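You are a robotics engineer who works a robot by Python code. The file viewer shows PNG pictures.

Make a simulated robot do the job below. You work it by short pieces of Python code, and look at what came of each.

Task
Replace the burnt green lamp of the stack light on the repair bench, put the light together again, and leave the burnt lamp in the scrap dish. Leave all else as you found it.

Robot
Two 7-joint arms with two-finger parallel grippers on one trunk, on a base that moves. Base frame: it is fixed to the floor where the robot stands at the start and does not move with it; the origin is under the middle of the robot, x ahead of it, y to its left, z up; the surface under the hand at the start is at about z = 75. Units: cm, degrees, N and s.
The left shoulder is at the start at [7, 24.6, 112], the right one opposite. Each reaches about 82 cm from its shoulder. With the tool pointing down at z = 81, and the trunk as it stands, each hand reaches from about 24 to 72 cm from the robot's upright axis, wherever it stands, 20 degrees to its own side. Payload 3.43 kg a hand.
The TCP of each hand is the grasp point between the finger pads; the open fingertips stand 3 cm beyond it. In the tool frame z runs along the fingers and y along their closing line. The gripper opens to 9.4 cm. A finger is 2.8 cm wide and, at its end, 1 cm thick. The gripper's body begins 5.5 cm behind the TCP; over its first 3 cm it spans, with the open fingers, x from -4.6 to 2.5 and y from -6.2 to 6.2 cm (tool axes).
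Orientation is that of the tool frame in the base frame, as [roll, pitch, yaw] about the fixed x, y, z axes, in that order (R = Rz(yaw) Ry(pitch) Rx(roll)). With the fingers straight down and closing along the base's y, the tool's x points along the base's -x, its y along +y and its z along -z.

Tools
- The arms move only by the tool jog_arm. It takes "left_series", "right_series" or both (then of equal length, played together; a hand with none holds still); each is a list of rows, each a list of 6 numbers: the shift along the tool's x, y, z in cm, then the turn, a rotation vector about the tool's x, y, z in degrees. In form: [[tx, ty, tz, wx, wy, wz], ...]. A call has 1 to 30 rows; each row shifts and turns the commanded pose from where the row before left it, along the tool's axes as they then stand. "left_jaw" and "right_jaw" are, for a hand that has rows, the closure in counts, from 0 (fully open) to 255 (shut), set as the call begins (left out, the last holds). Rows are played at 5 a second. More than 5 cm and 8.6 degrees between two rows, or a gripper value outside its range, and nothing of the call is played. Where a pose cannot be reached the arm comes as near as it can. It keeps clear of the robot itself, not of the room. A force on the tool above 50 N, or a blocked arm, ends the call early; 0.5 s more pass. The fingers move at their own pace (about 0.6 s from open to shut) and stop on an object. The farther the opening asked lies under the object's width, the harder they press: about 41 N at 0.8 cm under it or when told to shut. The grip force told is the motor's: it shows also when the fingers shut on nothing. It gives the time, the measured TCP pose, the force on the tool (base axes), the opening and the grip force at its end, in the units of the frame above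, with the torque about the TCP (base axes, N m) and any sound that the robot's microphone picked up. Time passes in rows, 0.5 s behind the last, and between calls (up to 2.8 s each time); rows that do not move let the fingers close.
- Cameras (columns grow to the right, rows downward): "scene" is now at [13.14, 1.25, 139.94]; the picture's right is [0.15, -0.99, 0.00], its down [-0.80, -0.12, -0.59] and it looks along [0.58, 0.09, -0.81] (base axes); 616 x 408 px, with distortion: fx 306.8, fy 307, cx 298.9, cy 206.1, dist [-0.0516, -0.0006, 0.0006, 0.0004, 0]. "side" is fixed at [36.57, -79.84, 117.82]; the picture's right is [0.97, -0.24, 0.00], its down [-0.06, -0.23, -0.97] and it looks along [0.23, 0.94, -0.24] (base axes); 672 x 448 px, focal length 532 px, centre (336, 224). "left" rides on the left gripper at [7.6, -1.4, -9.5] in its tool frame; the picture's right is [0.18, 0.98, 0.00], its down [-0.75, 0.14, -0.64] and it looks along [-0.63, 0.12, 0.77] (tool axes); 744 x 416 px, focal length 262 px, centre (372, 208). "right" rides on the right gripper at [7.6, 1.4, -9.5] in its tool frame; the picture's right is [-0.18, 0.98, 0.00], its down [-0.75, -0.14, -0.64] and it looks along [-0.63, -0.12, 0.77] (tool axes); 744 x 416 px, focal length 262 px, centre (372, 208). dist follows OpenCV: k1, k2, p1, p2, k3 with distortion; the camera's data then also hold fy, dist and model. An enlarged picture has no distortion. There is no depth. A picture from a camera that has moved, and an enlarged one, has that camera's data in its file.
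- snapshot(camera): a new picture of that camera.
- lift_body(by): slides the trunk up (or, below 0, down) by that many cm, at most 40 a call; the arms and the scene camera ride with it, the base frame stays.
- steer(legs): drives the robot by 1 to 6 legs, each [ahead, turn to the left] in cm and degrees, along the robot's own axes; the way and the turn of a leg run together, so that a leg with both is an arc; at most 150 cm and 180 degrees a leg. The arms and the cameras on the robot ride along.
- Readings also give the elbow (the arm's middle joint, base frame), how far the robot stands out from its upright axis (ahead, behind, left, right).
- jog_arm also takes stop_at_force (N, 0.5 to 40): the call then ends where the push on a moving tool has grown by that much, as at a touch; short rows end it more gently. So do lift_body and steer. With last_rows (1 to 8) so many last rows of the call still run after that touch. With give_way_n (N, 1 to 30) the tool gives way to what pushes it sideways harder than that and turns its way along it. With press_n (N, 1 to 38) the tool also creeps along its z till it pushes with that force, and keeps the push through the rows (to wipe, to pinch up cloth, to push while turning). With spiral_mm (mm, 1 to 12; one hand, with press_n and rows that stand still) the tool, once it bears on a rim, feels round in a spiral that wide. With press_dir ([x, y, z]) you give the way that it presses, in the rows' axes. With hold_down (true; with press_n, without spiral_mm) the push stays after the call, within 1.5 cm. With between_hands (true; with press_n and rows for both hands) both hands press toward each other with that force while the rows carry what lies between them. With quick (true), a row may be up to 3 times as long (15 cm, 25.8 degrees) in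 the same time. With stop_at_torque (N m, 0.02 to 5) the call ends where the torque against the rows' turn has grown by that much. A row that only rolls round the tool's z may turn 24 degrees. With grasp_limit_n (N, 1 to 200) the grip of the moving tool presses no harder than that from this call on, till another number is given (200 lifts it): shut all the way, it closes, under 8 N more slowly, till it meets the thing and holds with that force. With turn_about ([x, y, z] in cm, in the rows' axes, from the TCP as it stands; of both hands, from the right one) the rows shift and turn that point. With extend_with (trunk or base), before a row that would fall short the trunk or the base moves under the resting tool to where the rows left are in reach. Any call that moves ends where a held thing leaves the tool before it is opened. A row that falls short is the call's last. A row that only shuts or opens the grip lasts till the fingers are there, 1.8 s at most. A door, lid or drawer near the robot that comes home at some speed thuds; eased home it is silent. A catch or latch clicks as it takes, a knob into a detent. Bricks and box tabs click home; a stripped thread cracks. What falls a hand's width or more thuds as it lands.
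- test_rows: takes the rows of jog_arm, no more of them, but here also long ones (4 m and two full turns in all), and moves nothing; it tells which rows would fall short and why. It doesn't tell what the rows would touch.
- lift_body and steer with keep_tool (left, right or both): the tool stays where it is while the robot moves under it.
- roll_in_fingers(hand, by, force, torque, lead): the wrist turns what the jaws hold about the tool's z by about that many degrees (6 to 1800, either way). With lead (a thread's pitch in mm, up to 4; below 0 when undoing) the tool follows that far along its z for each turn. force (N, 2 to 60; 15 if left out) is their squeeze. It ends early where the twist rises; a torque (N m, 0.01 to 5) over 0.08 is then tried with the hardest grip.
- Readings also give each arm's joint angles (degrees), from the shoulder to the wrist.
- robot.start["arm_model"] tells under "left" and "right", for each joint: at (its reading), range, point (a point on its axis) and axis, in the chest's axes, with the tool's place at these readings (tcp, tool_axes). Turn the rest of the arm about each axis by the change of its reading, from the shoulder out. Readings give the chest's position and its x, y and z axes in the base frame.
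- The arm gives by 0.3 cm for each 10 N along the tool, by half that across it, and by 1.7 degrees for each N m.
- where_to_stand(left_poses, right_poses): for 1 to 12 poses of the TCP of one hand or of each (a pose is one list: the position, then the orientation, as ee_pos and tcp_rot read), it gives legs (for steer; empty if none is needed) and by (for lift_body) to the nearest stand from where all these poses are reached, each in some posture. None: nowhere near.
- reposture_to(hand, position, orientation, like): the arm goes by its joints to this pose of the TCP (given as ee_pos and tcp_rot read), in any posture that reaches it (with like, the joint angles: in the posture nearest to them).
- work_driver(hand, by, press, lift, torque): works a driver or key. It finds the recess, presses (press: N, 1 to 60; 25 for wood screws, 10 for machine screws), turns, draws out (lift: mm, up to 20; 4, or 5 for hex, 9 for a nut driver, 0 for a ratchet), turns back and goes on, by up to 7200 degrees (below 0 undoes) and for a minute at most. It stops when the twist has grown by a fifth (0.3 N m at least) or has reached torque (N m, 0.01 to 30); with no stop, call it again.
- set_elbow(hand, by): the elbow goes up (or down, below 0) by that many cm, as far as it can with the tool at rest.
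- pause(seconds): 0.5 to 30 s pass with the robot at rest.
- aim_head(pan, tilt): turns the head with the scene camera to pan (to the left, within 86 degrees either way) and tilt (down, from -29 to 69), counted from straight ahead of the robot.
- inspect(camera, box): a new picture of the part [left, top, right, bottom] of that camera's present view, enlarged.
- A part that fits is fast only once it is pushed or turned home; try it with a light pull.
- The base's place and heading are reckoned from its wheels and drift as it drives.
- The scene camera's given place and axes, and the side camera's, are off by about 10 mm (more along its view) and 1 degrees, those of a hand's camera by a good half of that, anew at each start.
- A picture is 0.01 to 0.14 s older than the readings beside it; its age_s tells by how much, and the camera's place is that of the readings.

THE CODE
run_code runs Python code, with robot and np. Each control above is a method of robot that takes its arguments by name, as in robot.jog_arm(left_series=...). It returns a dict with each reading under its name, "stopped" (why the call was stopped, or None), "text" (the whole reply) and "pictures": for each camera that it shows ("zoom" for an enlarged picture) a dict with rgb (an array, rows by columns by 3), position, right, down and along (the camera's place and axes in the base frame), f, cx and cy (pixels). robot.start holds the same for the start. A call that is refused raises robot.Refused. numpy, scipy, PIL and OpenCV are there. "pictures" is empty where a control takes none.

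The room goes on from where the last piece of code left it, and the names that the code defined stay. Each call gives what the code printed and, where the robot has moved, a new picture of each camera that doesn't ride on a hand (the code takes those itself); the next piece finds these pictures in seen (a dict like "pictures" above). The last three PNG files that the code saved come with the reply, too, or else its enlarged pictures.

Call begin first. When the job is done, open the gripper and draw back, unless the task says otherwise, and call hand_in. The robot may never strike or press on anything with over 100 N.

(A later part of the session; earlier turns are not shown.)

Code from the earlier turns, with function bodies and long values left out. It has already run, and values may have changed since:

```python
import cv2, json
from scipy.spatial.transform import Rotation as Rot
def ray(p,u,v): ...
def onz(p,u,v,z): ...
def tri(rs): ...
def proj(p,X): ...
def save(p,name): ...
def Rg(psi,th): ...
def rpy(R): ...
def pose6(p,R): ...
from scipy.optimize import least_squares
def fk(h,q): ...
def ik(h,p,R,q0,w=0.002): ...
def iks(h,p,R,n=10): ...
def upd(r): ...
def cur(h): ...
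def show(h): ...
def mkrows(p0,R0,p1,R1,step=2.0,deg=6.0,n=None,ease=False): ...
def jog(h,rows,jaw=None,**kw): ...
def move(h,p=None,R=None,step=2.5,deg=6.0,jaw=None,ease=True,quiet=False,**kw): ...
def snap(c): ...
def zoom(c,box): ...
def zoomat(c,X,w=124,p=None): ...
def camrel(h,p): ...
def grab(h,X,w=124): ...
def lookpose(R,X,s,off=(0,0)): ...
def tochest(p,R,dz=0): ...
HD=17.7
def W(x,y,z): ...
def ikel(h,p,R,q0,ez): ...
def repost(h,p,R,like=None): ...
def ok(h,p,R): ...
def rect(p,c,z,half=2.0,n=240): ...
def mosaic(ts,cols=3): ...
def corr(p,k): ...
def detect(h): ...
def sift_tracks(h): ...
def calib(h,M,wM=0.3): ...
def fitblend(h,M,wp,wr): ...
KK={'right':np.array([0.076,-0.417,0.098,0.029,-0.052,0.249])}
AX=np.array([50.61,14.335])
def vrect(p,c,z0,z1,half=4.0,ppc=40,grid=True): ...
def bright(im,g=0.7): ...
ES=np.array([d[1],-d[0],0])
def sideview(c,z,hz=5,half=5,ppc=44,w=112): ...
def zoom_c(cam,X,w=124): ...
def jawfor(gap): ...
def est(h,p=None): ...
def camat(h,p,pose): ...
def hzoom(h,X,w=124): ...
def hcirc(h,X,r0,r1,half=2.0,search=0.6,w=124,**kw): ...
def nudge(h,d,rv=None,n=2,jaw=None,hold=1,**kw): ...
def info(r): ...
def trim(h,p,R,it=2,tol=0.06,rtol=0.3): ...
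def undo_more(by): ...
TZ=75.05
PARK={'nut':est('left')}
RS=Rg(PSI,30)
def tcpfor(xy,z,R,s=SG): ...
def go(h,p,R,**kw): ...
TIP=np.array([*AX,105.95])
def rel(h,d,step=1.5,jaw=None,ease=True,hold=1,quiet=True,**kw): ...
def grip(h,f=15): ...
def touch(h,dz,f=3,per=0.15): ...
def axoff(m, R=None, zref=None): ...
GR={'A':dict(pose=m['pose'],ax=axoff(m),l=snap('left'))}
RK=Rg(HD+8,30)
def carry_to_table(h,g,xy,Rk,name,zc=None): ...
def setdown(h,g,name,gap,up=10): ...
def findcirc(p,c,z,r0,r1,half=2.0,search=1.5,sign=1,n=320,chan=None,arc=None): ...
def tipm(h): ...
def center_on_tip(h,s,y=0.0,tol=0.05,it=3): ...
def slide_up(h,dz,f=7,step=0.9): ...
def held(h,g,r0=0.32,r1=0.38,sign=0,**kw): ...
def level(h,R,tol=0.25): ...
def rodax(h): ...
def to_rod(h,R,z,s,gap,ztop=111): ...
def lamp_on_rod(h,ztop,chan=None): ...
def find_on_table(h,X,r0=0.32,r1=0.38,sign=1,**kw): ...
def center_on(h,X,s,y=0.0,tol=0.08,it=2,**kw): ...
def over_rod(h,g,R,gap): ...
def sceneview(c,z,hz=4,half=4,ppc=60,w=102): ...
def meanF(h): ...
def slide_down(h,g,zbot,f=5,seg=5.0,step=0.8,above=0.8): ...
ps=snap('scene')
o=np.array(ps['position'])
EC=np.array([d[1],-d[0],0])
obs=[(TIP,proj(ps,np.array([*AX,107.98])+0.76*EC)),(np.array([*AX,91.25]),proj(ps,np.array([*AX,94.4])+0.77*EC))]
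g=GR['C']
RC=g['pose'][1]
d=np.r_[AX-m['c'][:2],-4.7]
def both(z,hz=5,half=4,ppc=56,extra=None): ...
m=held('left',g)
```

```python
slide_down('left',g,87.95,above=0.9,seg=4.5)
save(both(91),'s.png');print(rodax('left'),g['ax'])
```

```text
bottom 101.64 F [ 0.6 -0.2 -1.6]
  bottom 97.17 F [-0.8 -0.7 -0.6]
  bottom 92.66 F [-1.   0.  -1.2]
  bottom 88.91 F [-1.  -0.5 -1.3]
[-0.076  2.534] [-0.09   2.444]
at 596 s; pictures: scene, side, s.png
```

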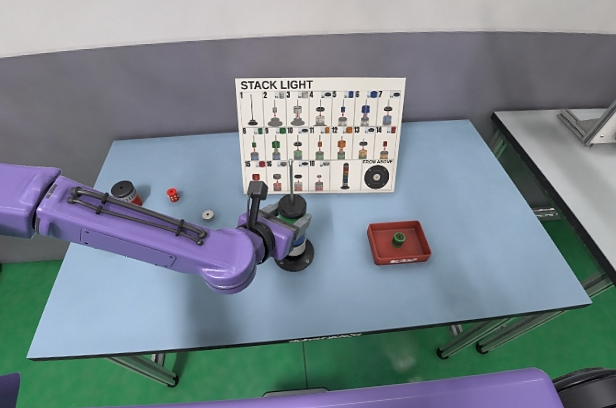

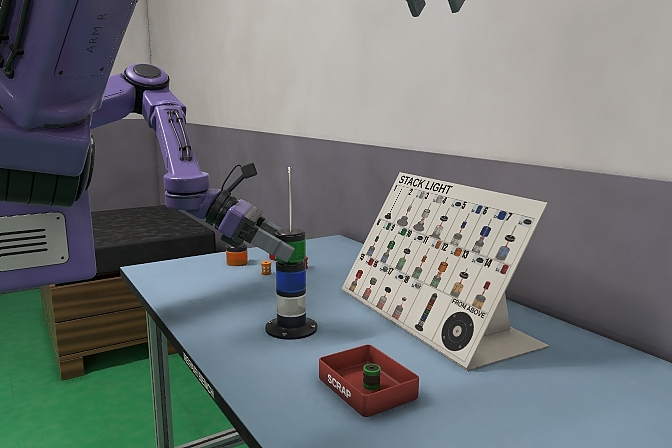

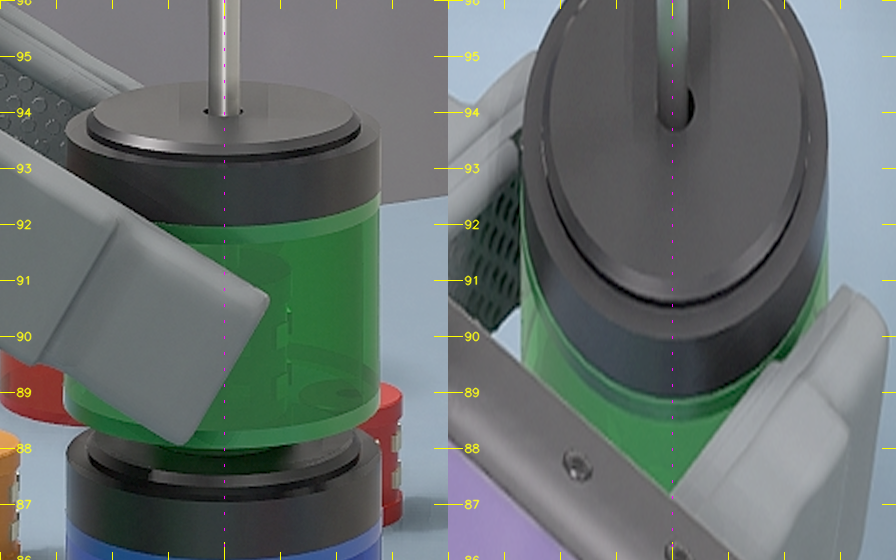

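```python
r=touch('left',-1.5,f=4,per=0.1);print('bottom',est('left')[0][2]+g['bot'])
s1=sideview(AX,90.5,4.5,4,56)
jog('left',[[0]*6]*4,jawfor(7.6))
save(np.hstack([s1,sideview(AX,90.5,4.5,4,56)]),'s.png')
```

```text
left t 598.1 p [48.66, 14.97, 91.35] rot [-180.0, -60.2, -15.4] F [-0.5, 0.5, 0.4] T [0.0, -0.03, 0.02] gap 5.56 gf 12.7 q [110.0, 29.0, 52.0, 131.0, -7.0, 63.0, 93.0] elb [24.71, 46.48, 118.88] chest z 111.64 stop stopped in row 10 (left hand): the force on the tool changed by as much as was asked; the commanded pose now lies on the row's line, as far along as the tool got
bottom 88.2727956183264
at 599 s; pictures: scene, side, s.png
```

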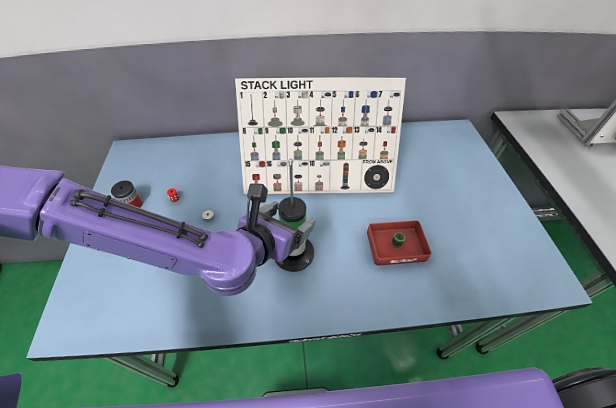

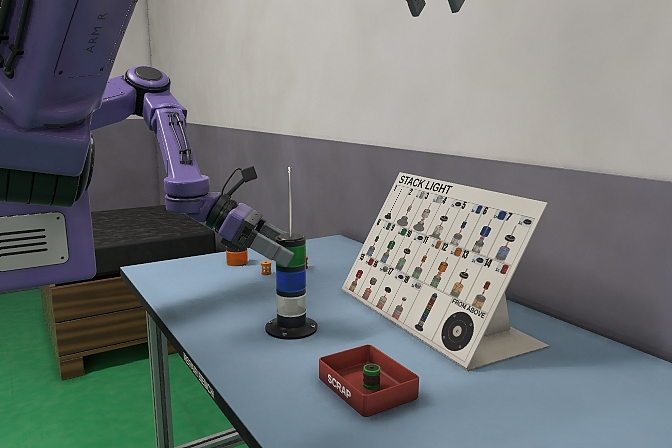

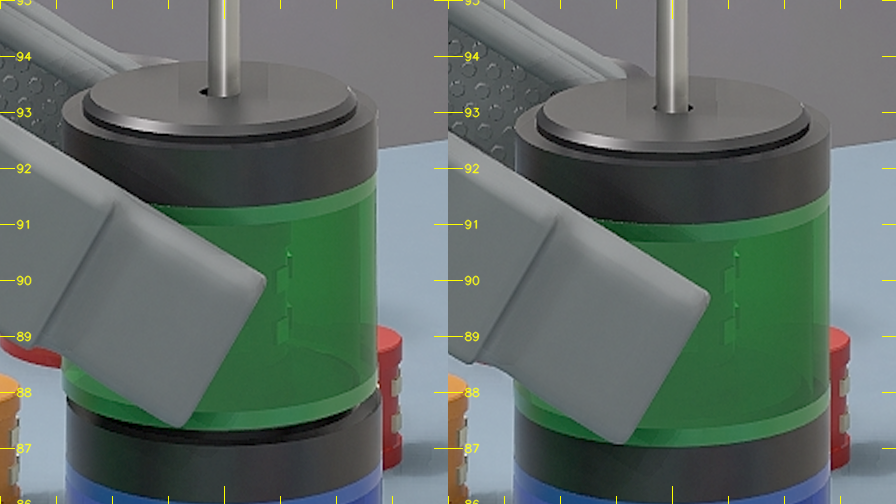

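```python
def leave_rod(h): 
    rel(h,[0,0,111.5-est(h)[0][2]],step=2,stop_at_force=6)
def pick(h,name,gap,height,s,zg,f,sign):
    c=PARK[name+'c'].copy();c[2]=TZ-0.03+height
    p,R=est(h)
    a=tcpfor(c,0,RK,s);a[2]=max(p[2],100);go(h,a,RK,step=3,jaw=jawfor(gap),quiet=True)
    a[2]=TZ+height+6;go(h,a,RK,step=2.5,quiet=True);level(h,RK)
    m=center_on(h,c,s,tol=0.15,it=1,sign=sign)
    rel(h,[0,0,tcpfor(c,TZ+zg,RK,s)[2]-est(h)[0][2]],step=1.0,stop_at_force=4)
    print(level(h,RK))
    m=center_on(h,c,s,sign=sign);show(h)
    grip(h,f)
    e=est(h);g=dict(pose=e,ax=m['ax'],top=c[2]-e[0][2],bot=TZ-0.03-e[0][2])
    m=held(h,g,sign=sign);g['hold']=m['ax'];g['sign']=sign
    rel(h,[0,0,3],step=0.8);m=held(h,g,sign=sign)
    return g,m
def bring(h,g,R,gap):
    Rt=Rot.from_euler('z',rpy(R)[2]-rpy(g['pose'][1])[2],degrees=True).as_matrix()@g['pose'][1];g['R']=Rt
    a=over_rod(h,g,Rt,2.5)
    rel(h,[0,0,a[2]+0.5-est(h)[0][2]],step=2.2)
    go(h,a+[0,9,0],Rt,step=2,deg=3,quiet=True)
    go(h,a,Rt,step=1.5,quiet=True)
    print(level(h,Rt))
    m=held(h,g,sign=g['sign'])
    rel(h,np.r_[AX-m['c'][:2],105.95+gap-(m['pose'][0][2]+g['bot'])],step=0.8,stop_at_force=3)
    m=held(h,g,sign=g['sign']);print('bottom',m['pose'][0][2]+g['bot']);return m
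leave_rod('left')
s0=sideview(AX,90.5,4.5,4,56)
g,m=pick('left','OL',4.8,3.0,2.0,2.15,22,1);GR['OL2']=g
save(np.hstack([s0,cv2.resize(m['im'],(504,504))]),'s.png');save(snap('left'),'l.png')
```

```text
part [49.8   48.352 78.02 ] 0.349 1.87 ax [0.052 1.926]
[ 0.195 -0.135 -0.138]
  part [49.816 48.308 78.02 ] 0.349 2.93 ax [-0.048  1.899]
  part [49.952 48.304 78.02 ] 0.352 2.92 ax [-0.014  2.082]
left t 619.3 p [48.35, 47.55, 78.36] rot [-179.8, -60.2, 25.4] F [0.2, 0.6, 0.5] T [-0.03, 0.01, -0.01] gap 4.75 gf 0.0 q [98.0, 54.0, 36.0, 111.0, -24.0, 64.0, 109.0] elb [14.78, 54.17, 112.23] chest z 111.66 stop None
left t 623.1 p [48.3, 47.55, 78.31] rot [-179.8, -60.2, 25.4] F [-0.1, -0.3, 0.2] T [0.0, 0.01, 0.02] gap 2.44 gf 19.7 q [98.0, 54.0, 36.0, 111.0, -24.0, 65.0, 109.0] elb [14.78, 54.17, 112.23] chest z 111.66 stop None
held c [49.965 48.305 78.02 ] r 0.351 s 2.8 ax [0.013 2.152] tool [0.653 0.011 1.778]
held c [49.888 48.335 80.909] r 0.351 s 3.2 ax [0.012 2.153] tool [0.654 0.011 1.778]
at 625 s; pictures: scene, side, s.png, l.png
```

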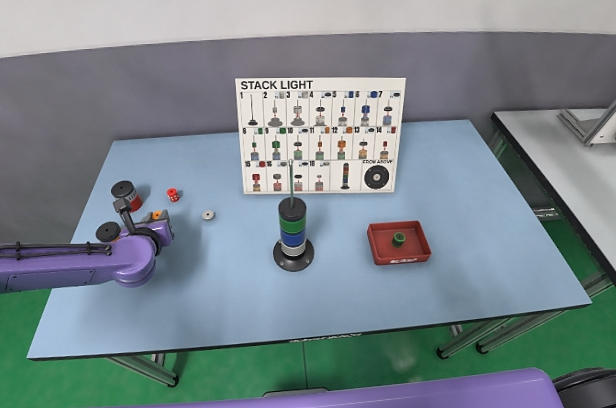

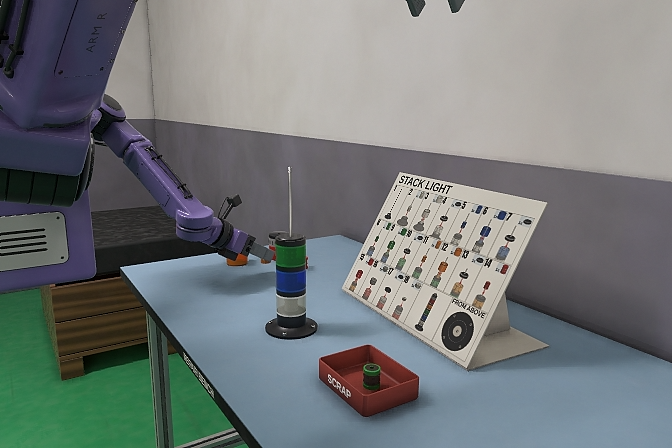

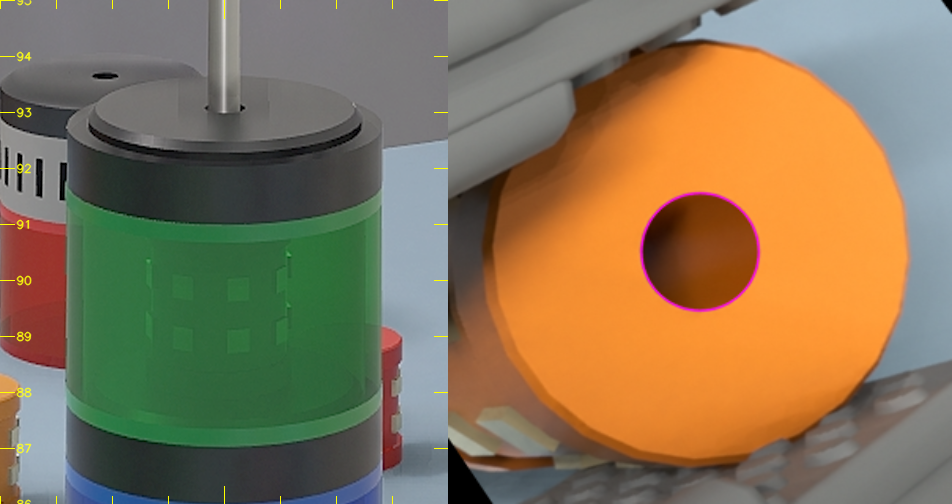

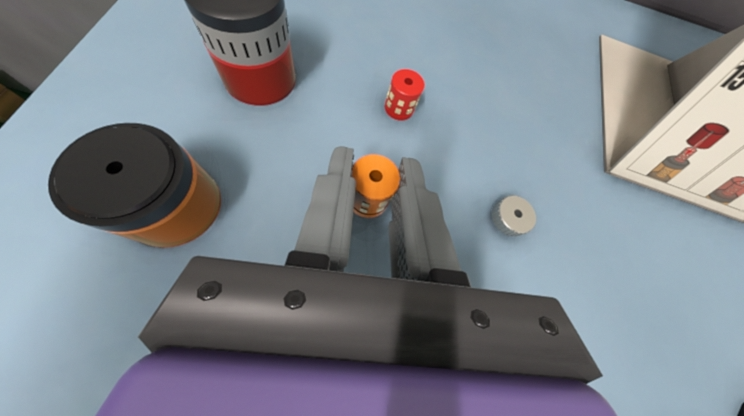

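```python
m=bring('left',g,RS,0.5)
save(both(107.5,4,4,60),'s.png')
```

```text
[ 0.075  0.174 -0.384]
held c [ 50.499  14.227 111.383] r 0.35 s 3.1 ax [0.013 2.155] tool [0.658 0.011 1.775]
held c [ 50.631  14.28  109.395] r 0.351 s 2.9 ax [0.012 2.154] tool [0.658 0.011 1.775]
bottom 106.39477685794664
at 638 s; pictures: scene, side, s.png
```

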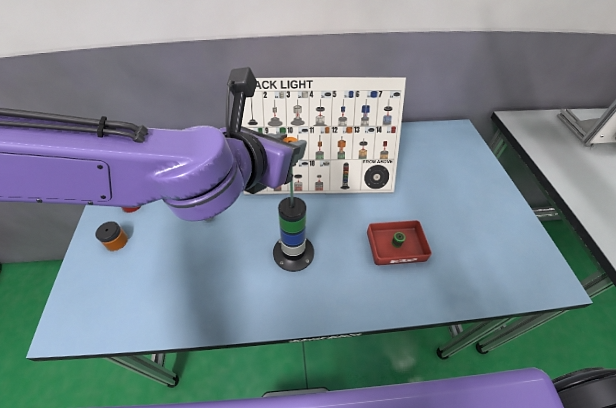

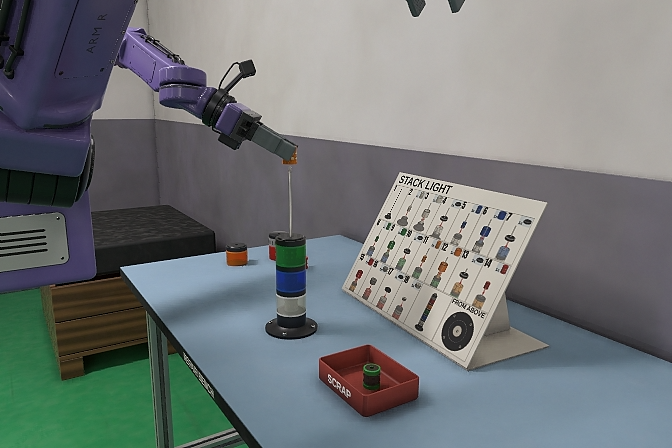

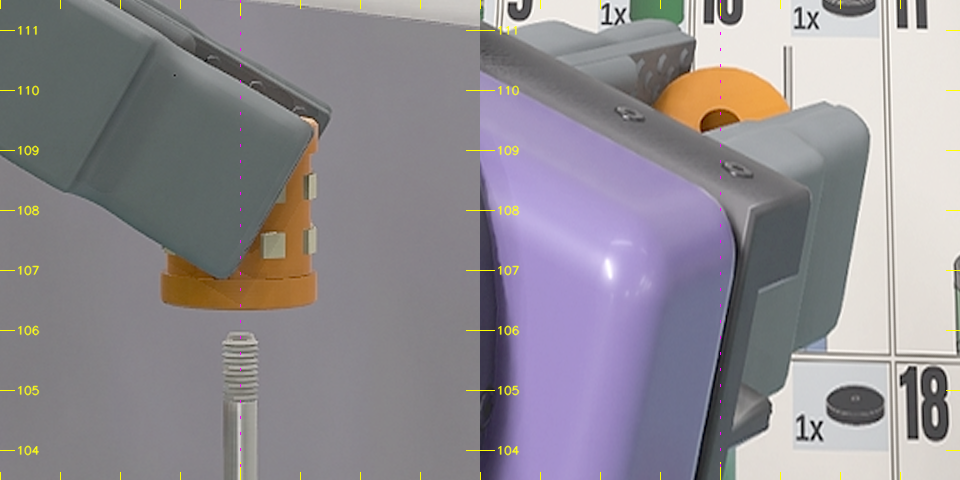

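```python
r=touch('left',-2.0,f=3.5,per=0.1)
zb=est('left')[0][2]+g['bot'];print(zb)
if zb<105.0:
    slide_down('left',g,93.1)
    r=touch('left',-1.4,f=3,per=0.1);print('bottom',est('left')[0][2]+g['bot'])
    save(sideview(AX,95,4,4,60),'s.png')
else: save(both(107.5,4,4,60),'s.png')
```

```text
left t 642.6 p [48.81, 14.89, 107.67] rot [-179.8, -60.0, -15.4] F [0.4, 0.4, 1.5] T [-0.02, -0.02, 0.03] gap 2.44 gf 19.8 q [135.0, 35.0, 62.0, 133.0, 35.0, 53.0, 78.0] elb [17.39, 46.81, 128.4] chest z 111.59 stop None
104.38202812649133
  bottom 104.38 F [ 0.1  0.1 -0.8]
left t 644.9 p [48.75, 14.85, 106.68] rot [-179.8, -60.0, -15.4] F [0.8, -1.2, -0.6] T [0.0, -0.05, -0.08] gap 2.44 gf 19.3 q [134.0, 35.0, 61.0, 134.0, 32.0, 54.0, 80.0] elb [17.43, 46.82, 128.26] chest z 111.81 stop stopped in row 4 (left hand): the force on the tool changed by as much as was asked; the commanded pose now lies on the row's line, as far along as the tool got
  bottom 103.46 F [ 1.7 -2.7  0. ]
  bottom 98.51 F [ 0.2 -0.3 -1. ]
  bottom 93.93 F [ 0.3 -0.7  0.9]
left t 656.1 p [48.86, 14.88, 96.42] rot [-179.8, -60.0, -15.4] F [0.0, 0.0, 1.0] T [0.02, -0.02, 0.01] gap 2.44 gf 18.9 q [118.0, 31.0, 55.0, 133.0, 5.0, 60.0, 90.0] elb [22.81, 46.78, 122.47] chest z 111.81 stop stopped in row 11 (left hand): the force on the tool changed by as much as was asked; the commanded pose now lies on the row's line, as far along as the tool got
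bottom 93.13922855674244
at 656 s; pictures: scene, side, s.png
```

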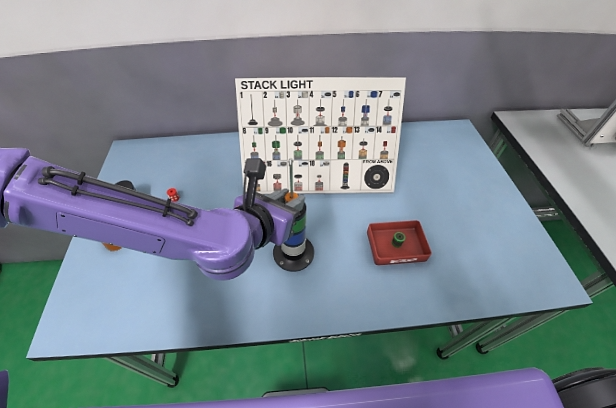

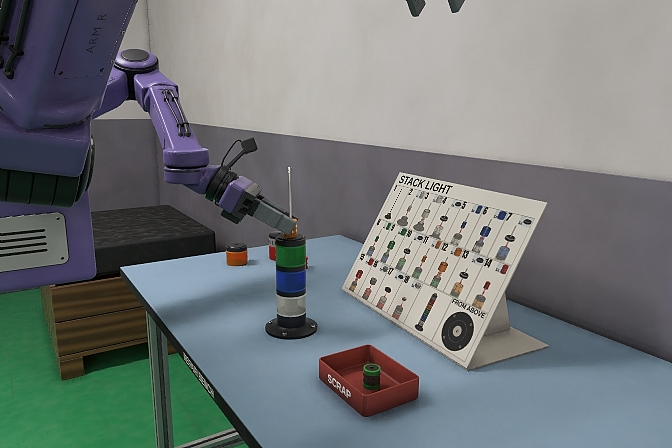

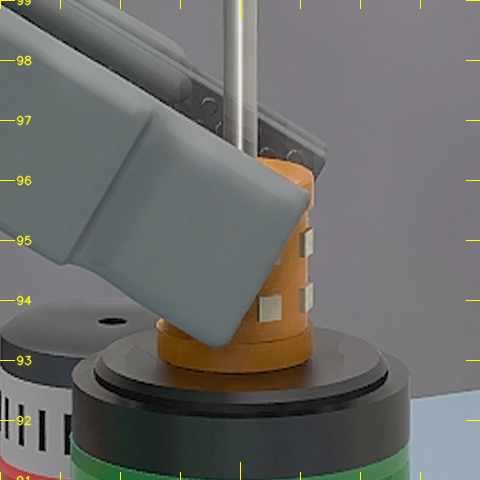

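```python
jog('left',[[0]*6]*4,jawfor(5.0))
leave_rod('left')
s0=sideview(AX,95,4,4,60)
g,m=pick('left','B',7.6,5.15,2.3,1.9,18,0);GR['B2']=g
save(np.hstack([s0,cv2.resize(bright(m['im']),(480,480))]),'s.png');save(zoom_c('side',m['c']-[0,0,3],112),'z.png')
```

```text
part [43.373 58.924 80.17 ] 0.357 1.33 ax [0.068 2.216]
[0.061 0.118 0.02 ]
  part [43.312 58.96  80.17 ] 0.35 2.76 ax [0.068 2.138]
  part [43.364 58.956 80.17 ] 0.348 2.76 ax [-0.001  2.22 ]
left t 677.0 p [41.6, 58.22, 78.19] rot [-179.8, -59.9, 25.5] F [-0.6, -0.5, -0.8] T [0.02, 0.03, -0.01] gap 7.66 gf 0.0 q [161.0, 123.0, -5.0, 109.0, -8.0, 36.0, 50.0] elb [-5.72, 49.4, 96.23] chest z 112.1 stop None
left t 680.9 p [41.59, 58.21, 78.19] rot [-180.0, -60.2, 26.0] F [-0.4, 0.2, -0.2] T [-0.01, 0.01, 0.01] gap 5.54 gf 15.8 q [161.0, 123.0, -5.0, 109.0, -9.0, 36.0, 51.0] elb [-5.63, 49.12, 96.11] chest z 112.1 stop None
held c [43.283 58.956 80.17 ] r 0.348 s 2.8 ax [-0.016  2.196] tool [ 2.679 -0.02   0.664]
held c [43.354 58.811 83.004] r 0.348 s 2.8 ax [-0.019  2.197] tool [ 2.679 -0.021  0.663]
at 682 s; pictures: scene, side, s.png, z.png
```

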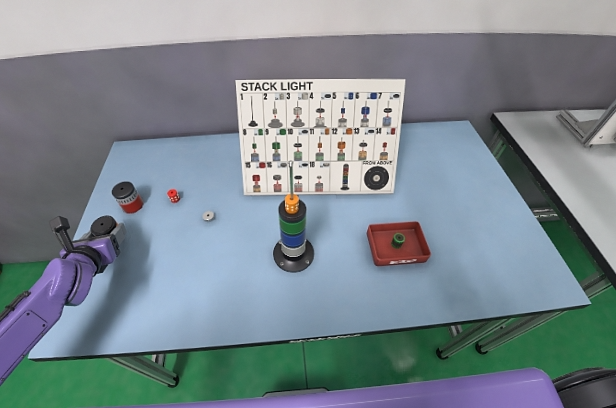

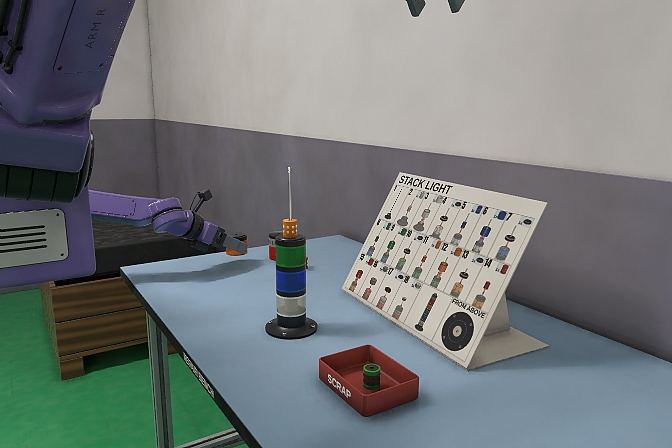

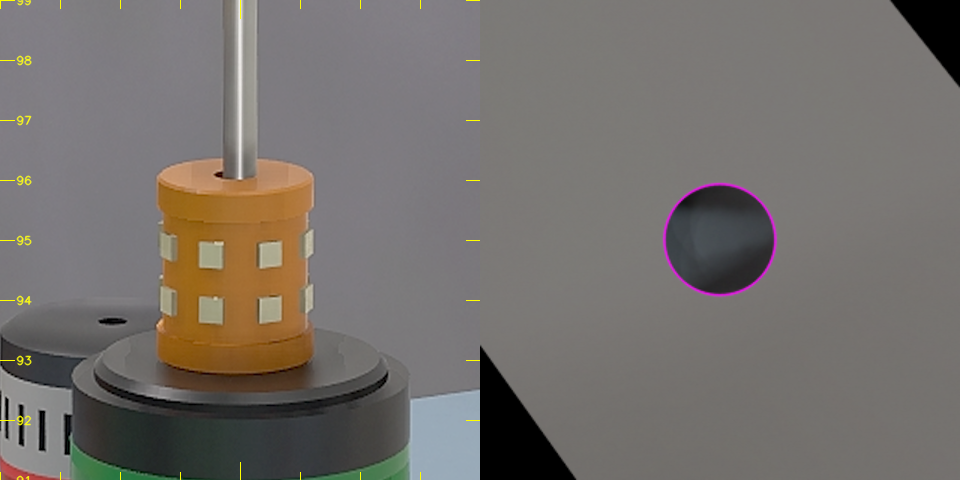

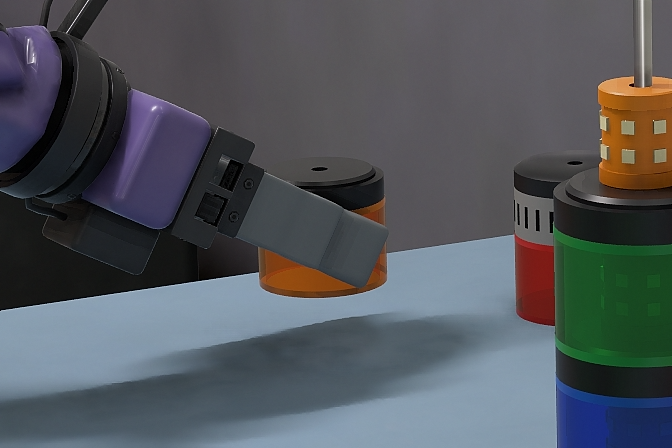

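```python
p,R=est('left');assert ok('left',p+[0,0,31],R)
m=bring('left',g,RS,-2.9);show('left')
save(both(105.5,4.5,4,56),'s.png')
```

```text
[ 0.151 -0.17   0.178]
held c [ 50.455  14.43  113.484] r 0.349 s 2.7 ax [-0.008  2.204] tool [ 2.682 -0.022  0.678]
held c [ 50.631  14.293 108.129] r 0.355 s 1.4 ax [-0.009  2.208] tool [ 2.684 -0.022  0.677]
bottom 102.97946047396131
left t 698.9 p [48.84, 14.75, 106.14] rot [-179.6, -60.3, -15.0] F [0.3, 0.2, -0.5] T [0.0, 0.03, -0.01] gap 5.54 gf 15.8 q [130.0, 35.0, 63.0, 134.0, 28.0, 57.0, 79.0] elb [18.79, 47.12, 127.02] chest z 112.29 stop None
at 699 s; pictures: scene, side, s.png
```

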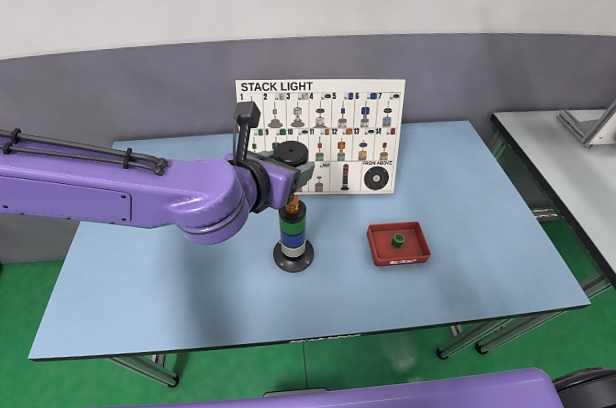

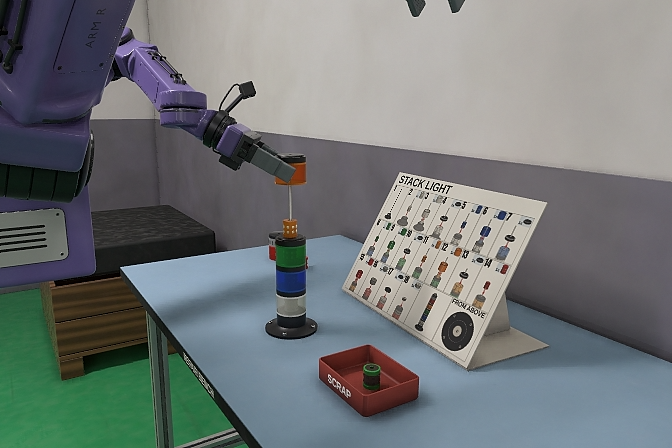

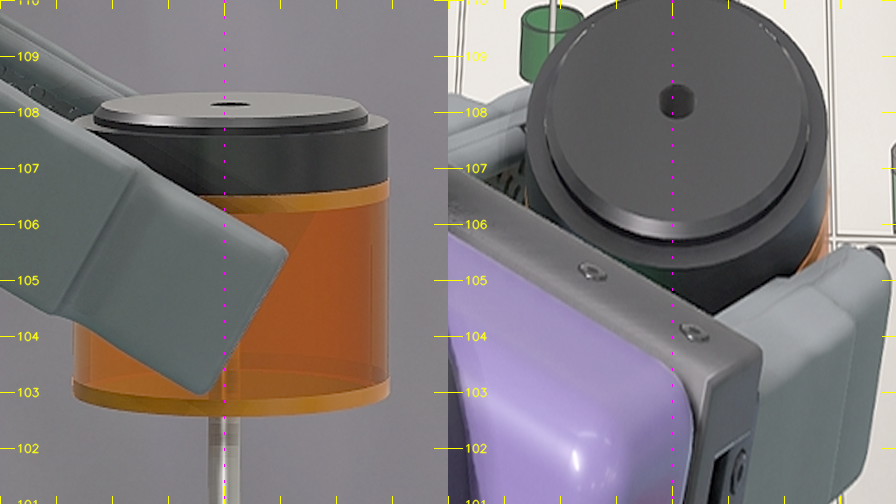

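```python
def fix(h,a,b,k=0.9):
    d=np.linalg.solve(np.array([ES[:2],EC[:2]]),[-a,-b]);nudge(h,np.r_[k*d,0]);return d
print(fix('left',0.115,0.08))
m=held('left',g)
save(both(105.5,4.5,4,56),'s.png')
```

```text
[-0.108  0.052]
held c [ 50.586  14.496 108.234] r 0.357 s 1.3 ax [-0.006  2.205] tool [ 2.682 -0.019  0.682]
at 700 s; pictures: scene, side, s.png
```

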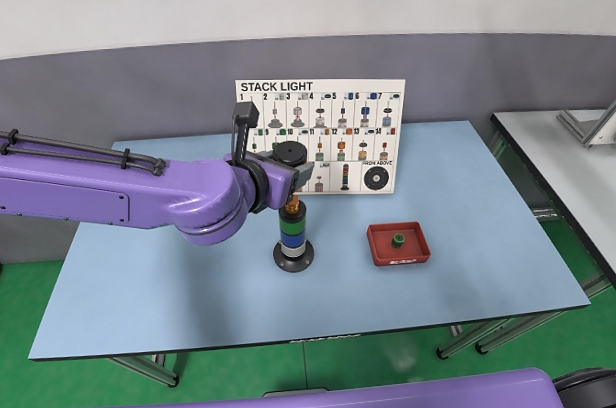

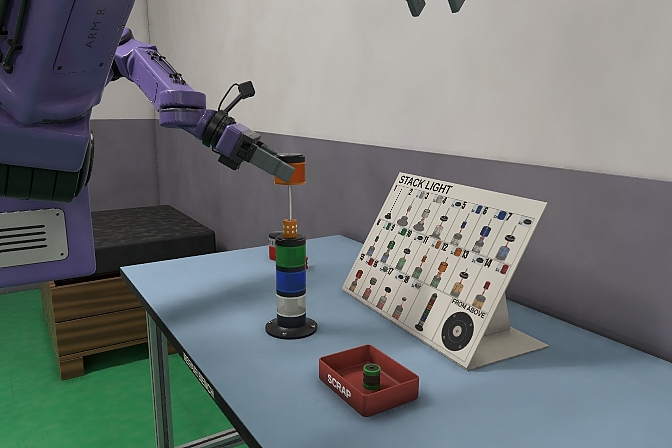

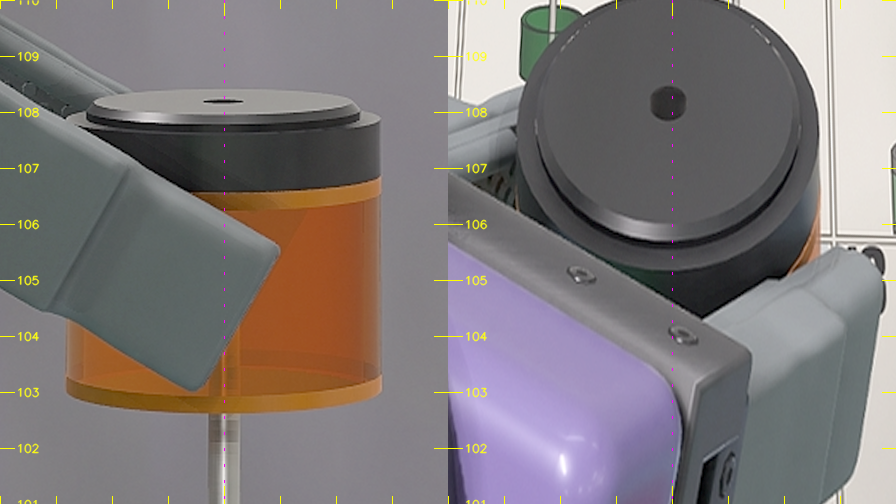

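```python
rel('left',[0,-0.04,-0.15],step=0.1,hold=0)
r=touch('left',-1.2,f=3,per=0.1)
m=held('left',g)
save(both(105,4.5,4,56,extra=bright(m['im'],0.6)),'s.png')
```

```text
left t 703.3 p [48.71, 14.87, 104.93] rot [-179.5, -60.2, -15.0] F [-0.3, -0.5, -0.8] T [0.0, 0.03, 0.0] gap 5.54 gf 16.3 q [128.0, 35.0, 62.0, 134.0, 25.0, 58.0, 81.0] elb [19.27, 47.12, 126.77] chest z 112.29 stop None
held c [ 50.634  14.401 106.933] r 0.356 s 1.4 ax [-0.008  2.209] tool [ 2.684 -0.02   0.677]
at 703 s; pictures: scene, side, s.png
```

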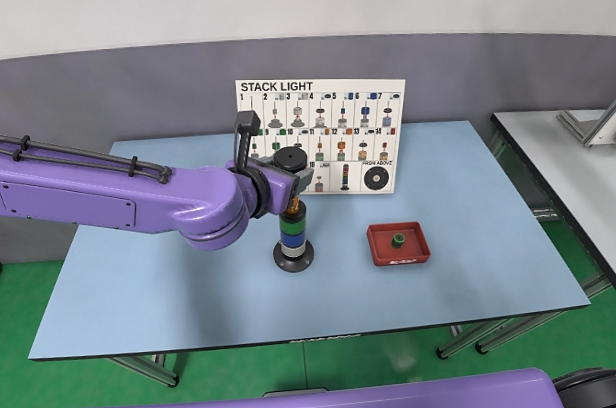

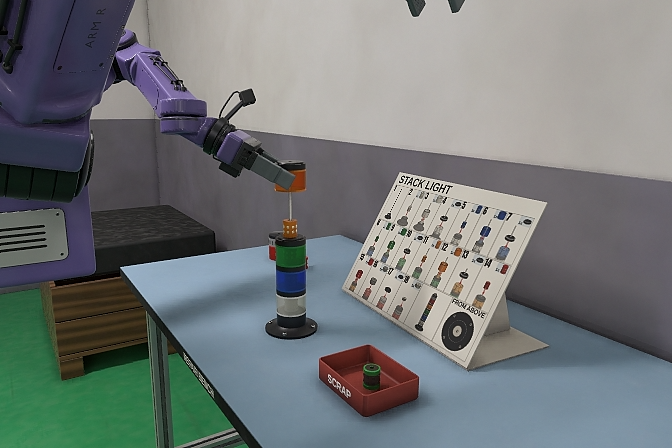

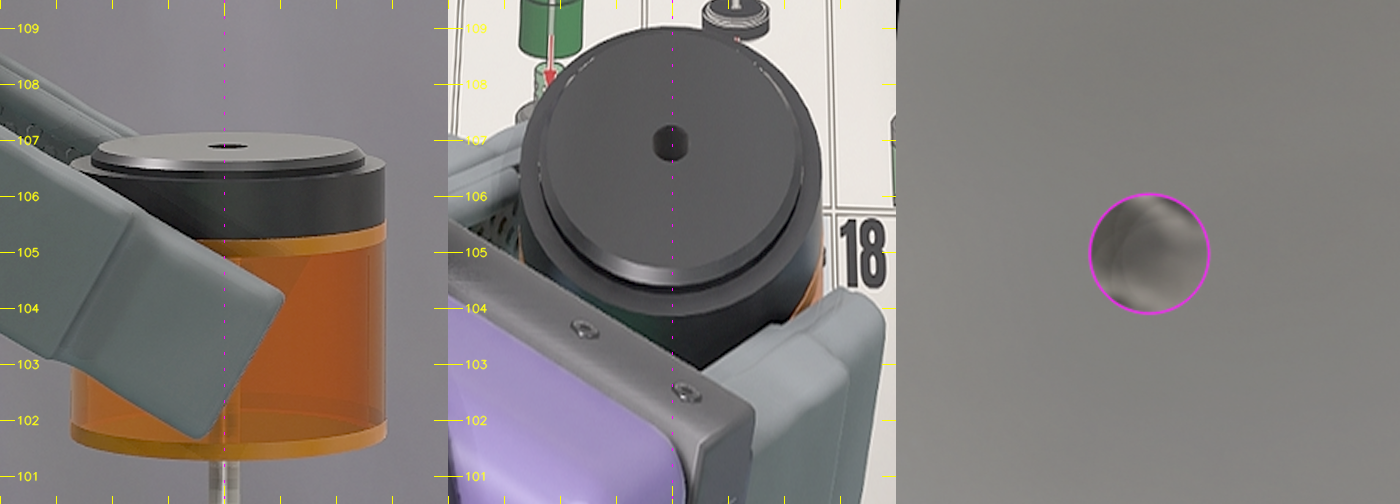

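```python
slide_down('left',g,92.75,above=0.8,seg=4.2)
save(both(95.5,4.5,4,56),'s.png');print(rodax('left'),g['hold'])
```

```text
bottom 101.78 F [-0.4 -0.5 -0.3]
  bottom 97.6 F [-0.5 -0.6 -0.9]
  bottom 93.4 F [ 0.4  0.4 -0.8]
[0.088 2.31 ] [-0.016  2.196]
at 710 s; pictures: scene, side, s.png
```

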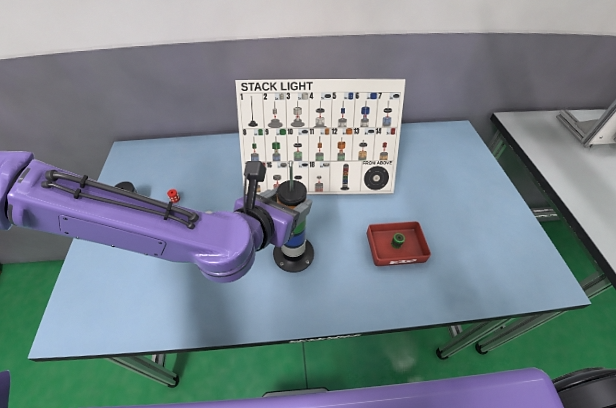

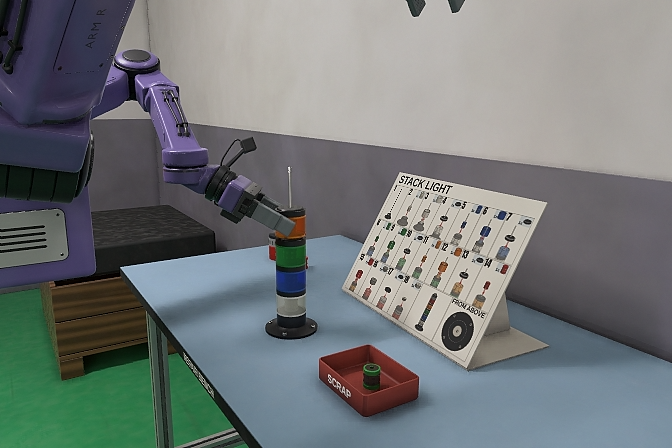

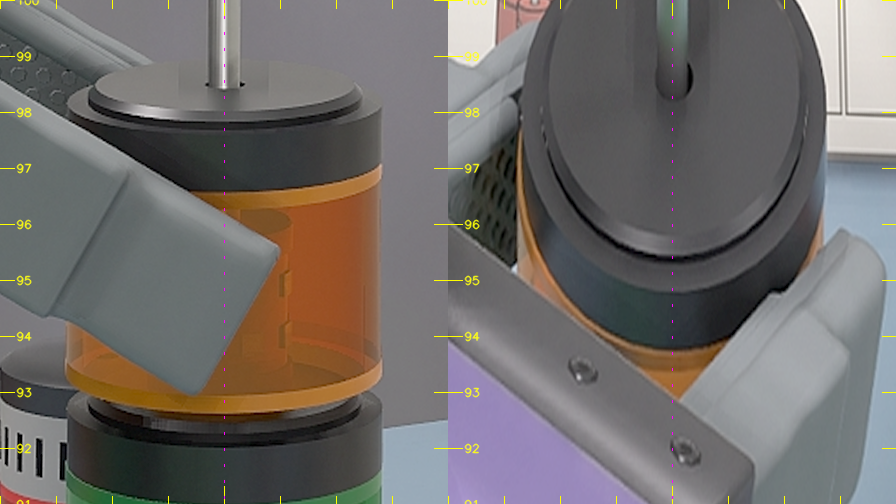

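```python
r=touch('left',-1.2,f=4,per=0.1);print('bottom',est('left')[0][2]+g['bot'])
s1=sideview(AX,95.5,4.5,4,56)
jog('left',[[0]*6]*4,jawfor(7.6))
leave_rod('left')
save(np.hstack([s1,sideview(AX,95.5,4.5,4,56)]),'s.png')
```

```text
left t 712.2 p [48.6, 14.92, 96.3] rot [-179.9, -60.6, -14.7] F [0.0, -0.4, 0.1] T [-0.05, -0.02, 0.0] gap 5.54 gf 15.3 q [116.0, 31.0, 55.0, 133.0, 2.0, 62.0, 90.0] elb [22.77, 46.75, 122.24] chest z 112.2 stop stopped in row 7 (left hand): the force on the tool changed by as much as was asked; the commanded pose now lies on the row's line, as far along as the tool got
bottom 93.16941601801695
at 720 s; pictures: scene, side, s.png
```

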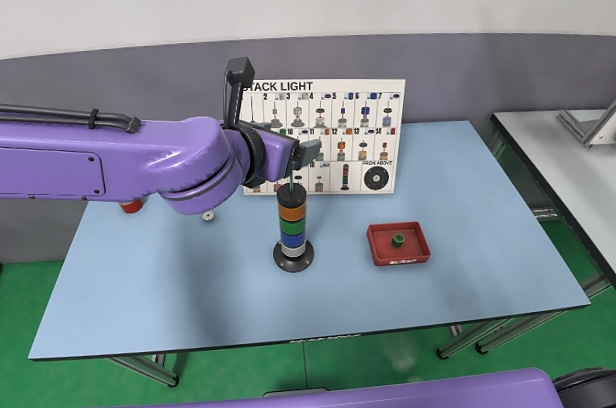

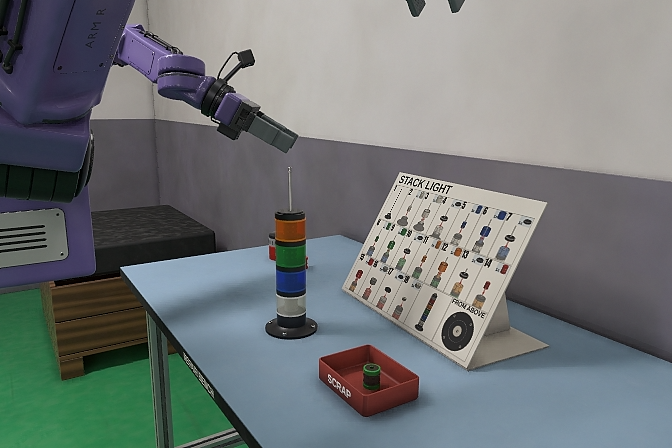

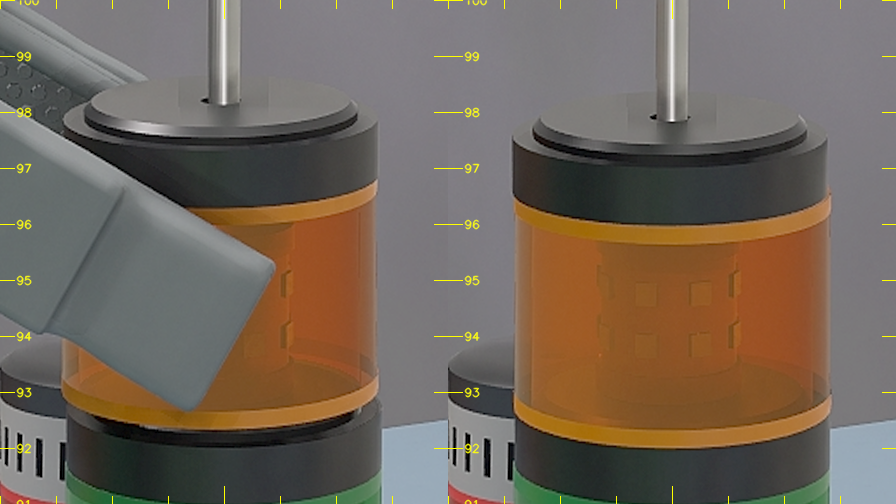

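```python
g,m=pick('left','RL',4.8,3.0,2.0,2.15,22,1);GR['RL2']=g
save(snap('left'),'l.png')
m=bring('left',g,RS,0.5)
save(both(107.5,4,4,60),'s.png')
```

```text
part [59.731 50.858 78.02 ] 0.342 0.6 ax [-0.099  2.277]
  part [59.718 50.788 78.02 ] 0.339 0.42 ax [0.009 2.006]
[ 0.087 -0.133  0.229]
  part [59.702 50.813 78.02 ] 0.351 2.27 ax [0.001 1.971]
left t 731.8 p [58.13, 50.07, 78.28] rot [180.0, -60.2, 26.0] F [0.3, -0.2, 0.1] T [0.0, -0.01, -0.01] gap 4.78 gf 0.0 q [89.0, 44.0, 49.0, 88.0, -11.0, 51.0, 107.0] elb [19.53, 51.51, 109.97] chest z 112.24 stop None
left t 735.8 p [58.17, 50.08, 78.23] rot [180.0, -60.2, 26.0] F [0.1, 0.0, 1.3] T [-0.01, -0.02, -0.03] gap 2.43 gf 18.9 q [89.0, 44.0, 49.0, 88.0, -11.0, 51.0, 107.0] elb [19.78, 51.42, 109.47] chest z 112.24 stop None
held c [59.703 50.802 78.02 ] r 0.35 s 2.3 ax [0.003 1.923] tool [0.705 0.002 1.518]
held c [59.654 50.869 81.135] r 0.349 s 2.8 ax [0.003 1.923] tool [0.708 0.002 1.514]
[-0.048 -0.171 -0.267]
held c [ 50.627  14.391 111.36 ] r 0.349 s 2.9 ax [0.004 1.925] tool [0.703 0.003 1.524]
held c [ 50.685  14.086 109.495] r 0.351 s 2.4 ax [0.003 1.925] tool [0.703 0.003 1.524]
bottom 106.4950646819674
at 750 s; pictures: scene, side, l.png, s.png
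```

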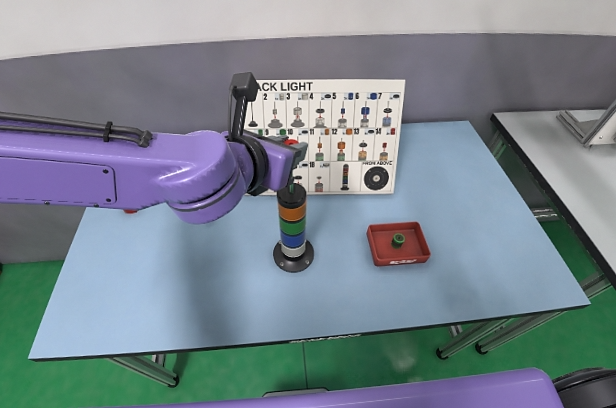

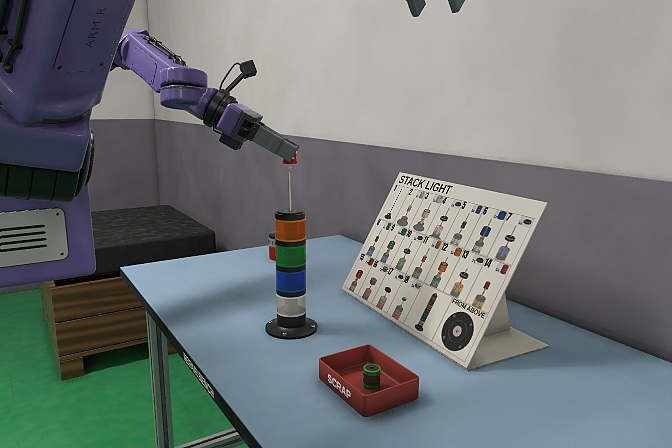

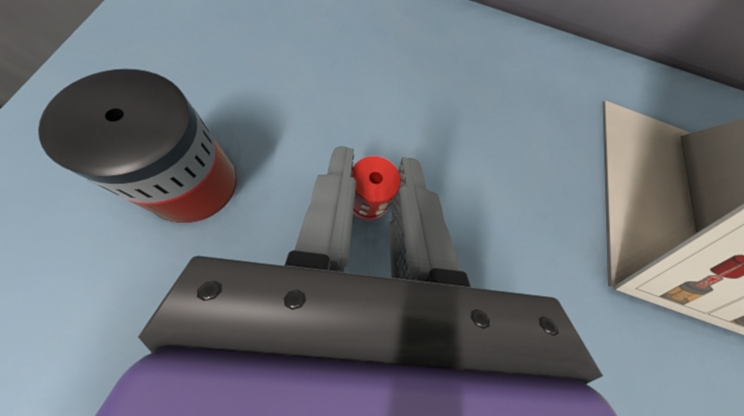

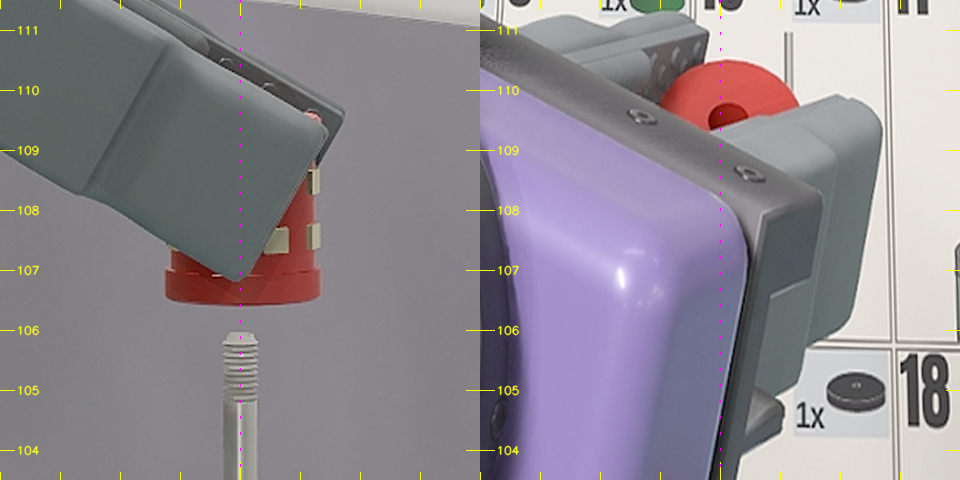

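```python
print(fix('left',0.05,0.15))
m=held('left',g,sign=1);save(both(107.5,4,4,60),'a.png')
r=touch('left',-2.0,f=3.5,per=0.1)
zb=est('left')[0][2]+g['bot'];print(zb)
if zb<105.0:
    slide_down('left',g,97.9)
    r=touch('left',-1.4,f=3,per=0.1);print('bottom',est('left')[0][2]+g['bot'])
    save(sideview(AX,100,4,4,60),'s.png')
else: save(both(107.5,4,4,60),'s.png')
```

```text
[-0.029  0.148]
held c [ 50.605  14.381 109.472] r 0.351 s 2.4 ax [0.004 1.924] tool [0.702 0.003 1.525]
left t 755.5 p [48.89, 14.77, 107.65] rot [180.0, -60.4, -15.4] F [3.4, -1.8, 0.6] T [-0.05, -0.04, 0.0] gap 2.43 gf 18.8 q [132.0, 36.0, 62.0, 134.0, 32.0, 54.0, 78.0] elb [17.97, 47.25, 128.12] chest z 112.35 stop None
104.51320922176316
  bottom 104.48 F [ 2.1 -1.9  1.1]
  bottom 99.4 F [-0.1 -1.  -0.7]
  bottom 98.72 F [ 1.4 -0.2 -1.2]
left t 764.8 p [48.78, 14.82, 101.09] rot [-179.9, -60.3, -15.5] F [-0.2, -0.1, 0.1] T [0.02, -0.02, -0.03] gap 2.43 gf 18.5 q [123.0, 33.0, 58.0, 134.0, 15.0, 58.0, 86.0] elb [21.12, 46.92, 125.05] chest z 112.34 stop stopped in row 11 (left hand): the force on the tool changed by as much as was asked; the commanded pose now lies on the row's line, as far along as the tool got
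bottom 97.9809603667229
at 765 s; pictures: scene, side, a.png, s.png
```

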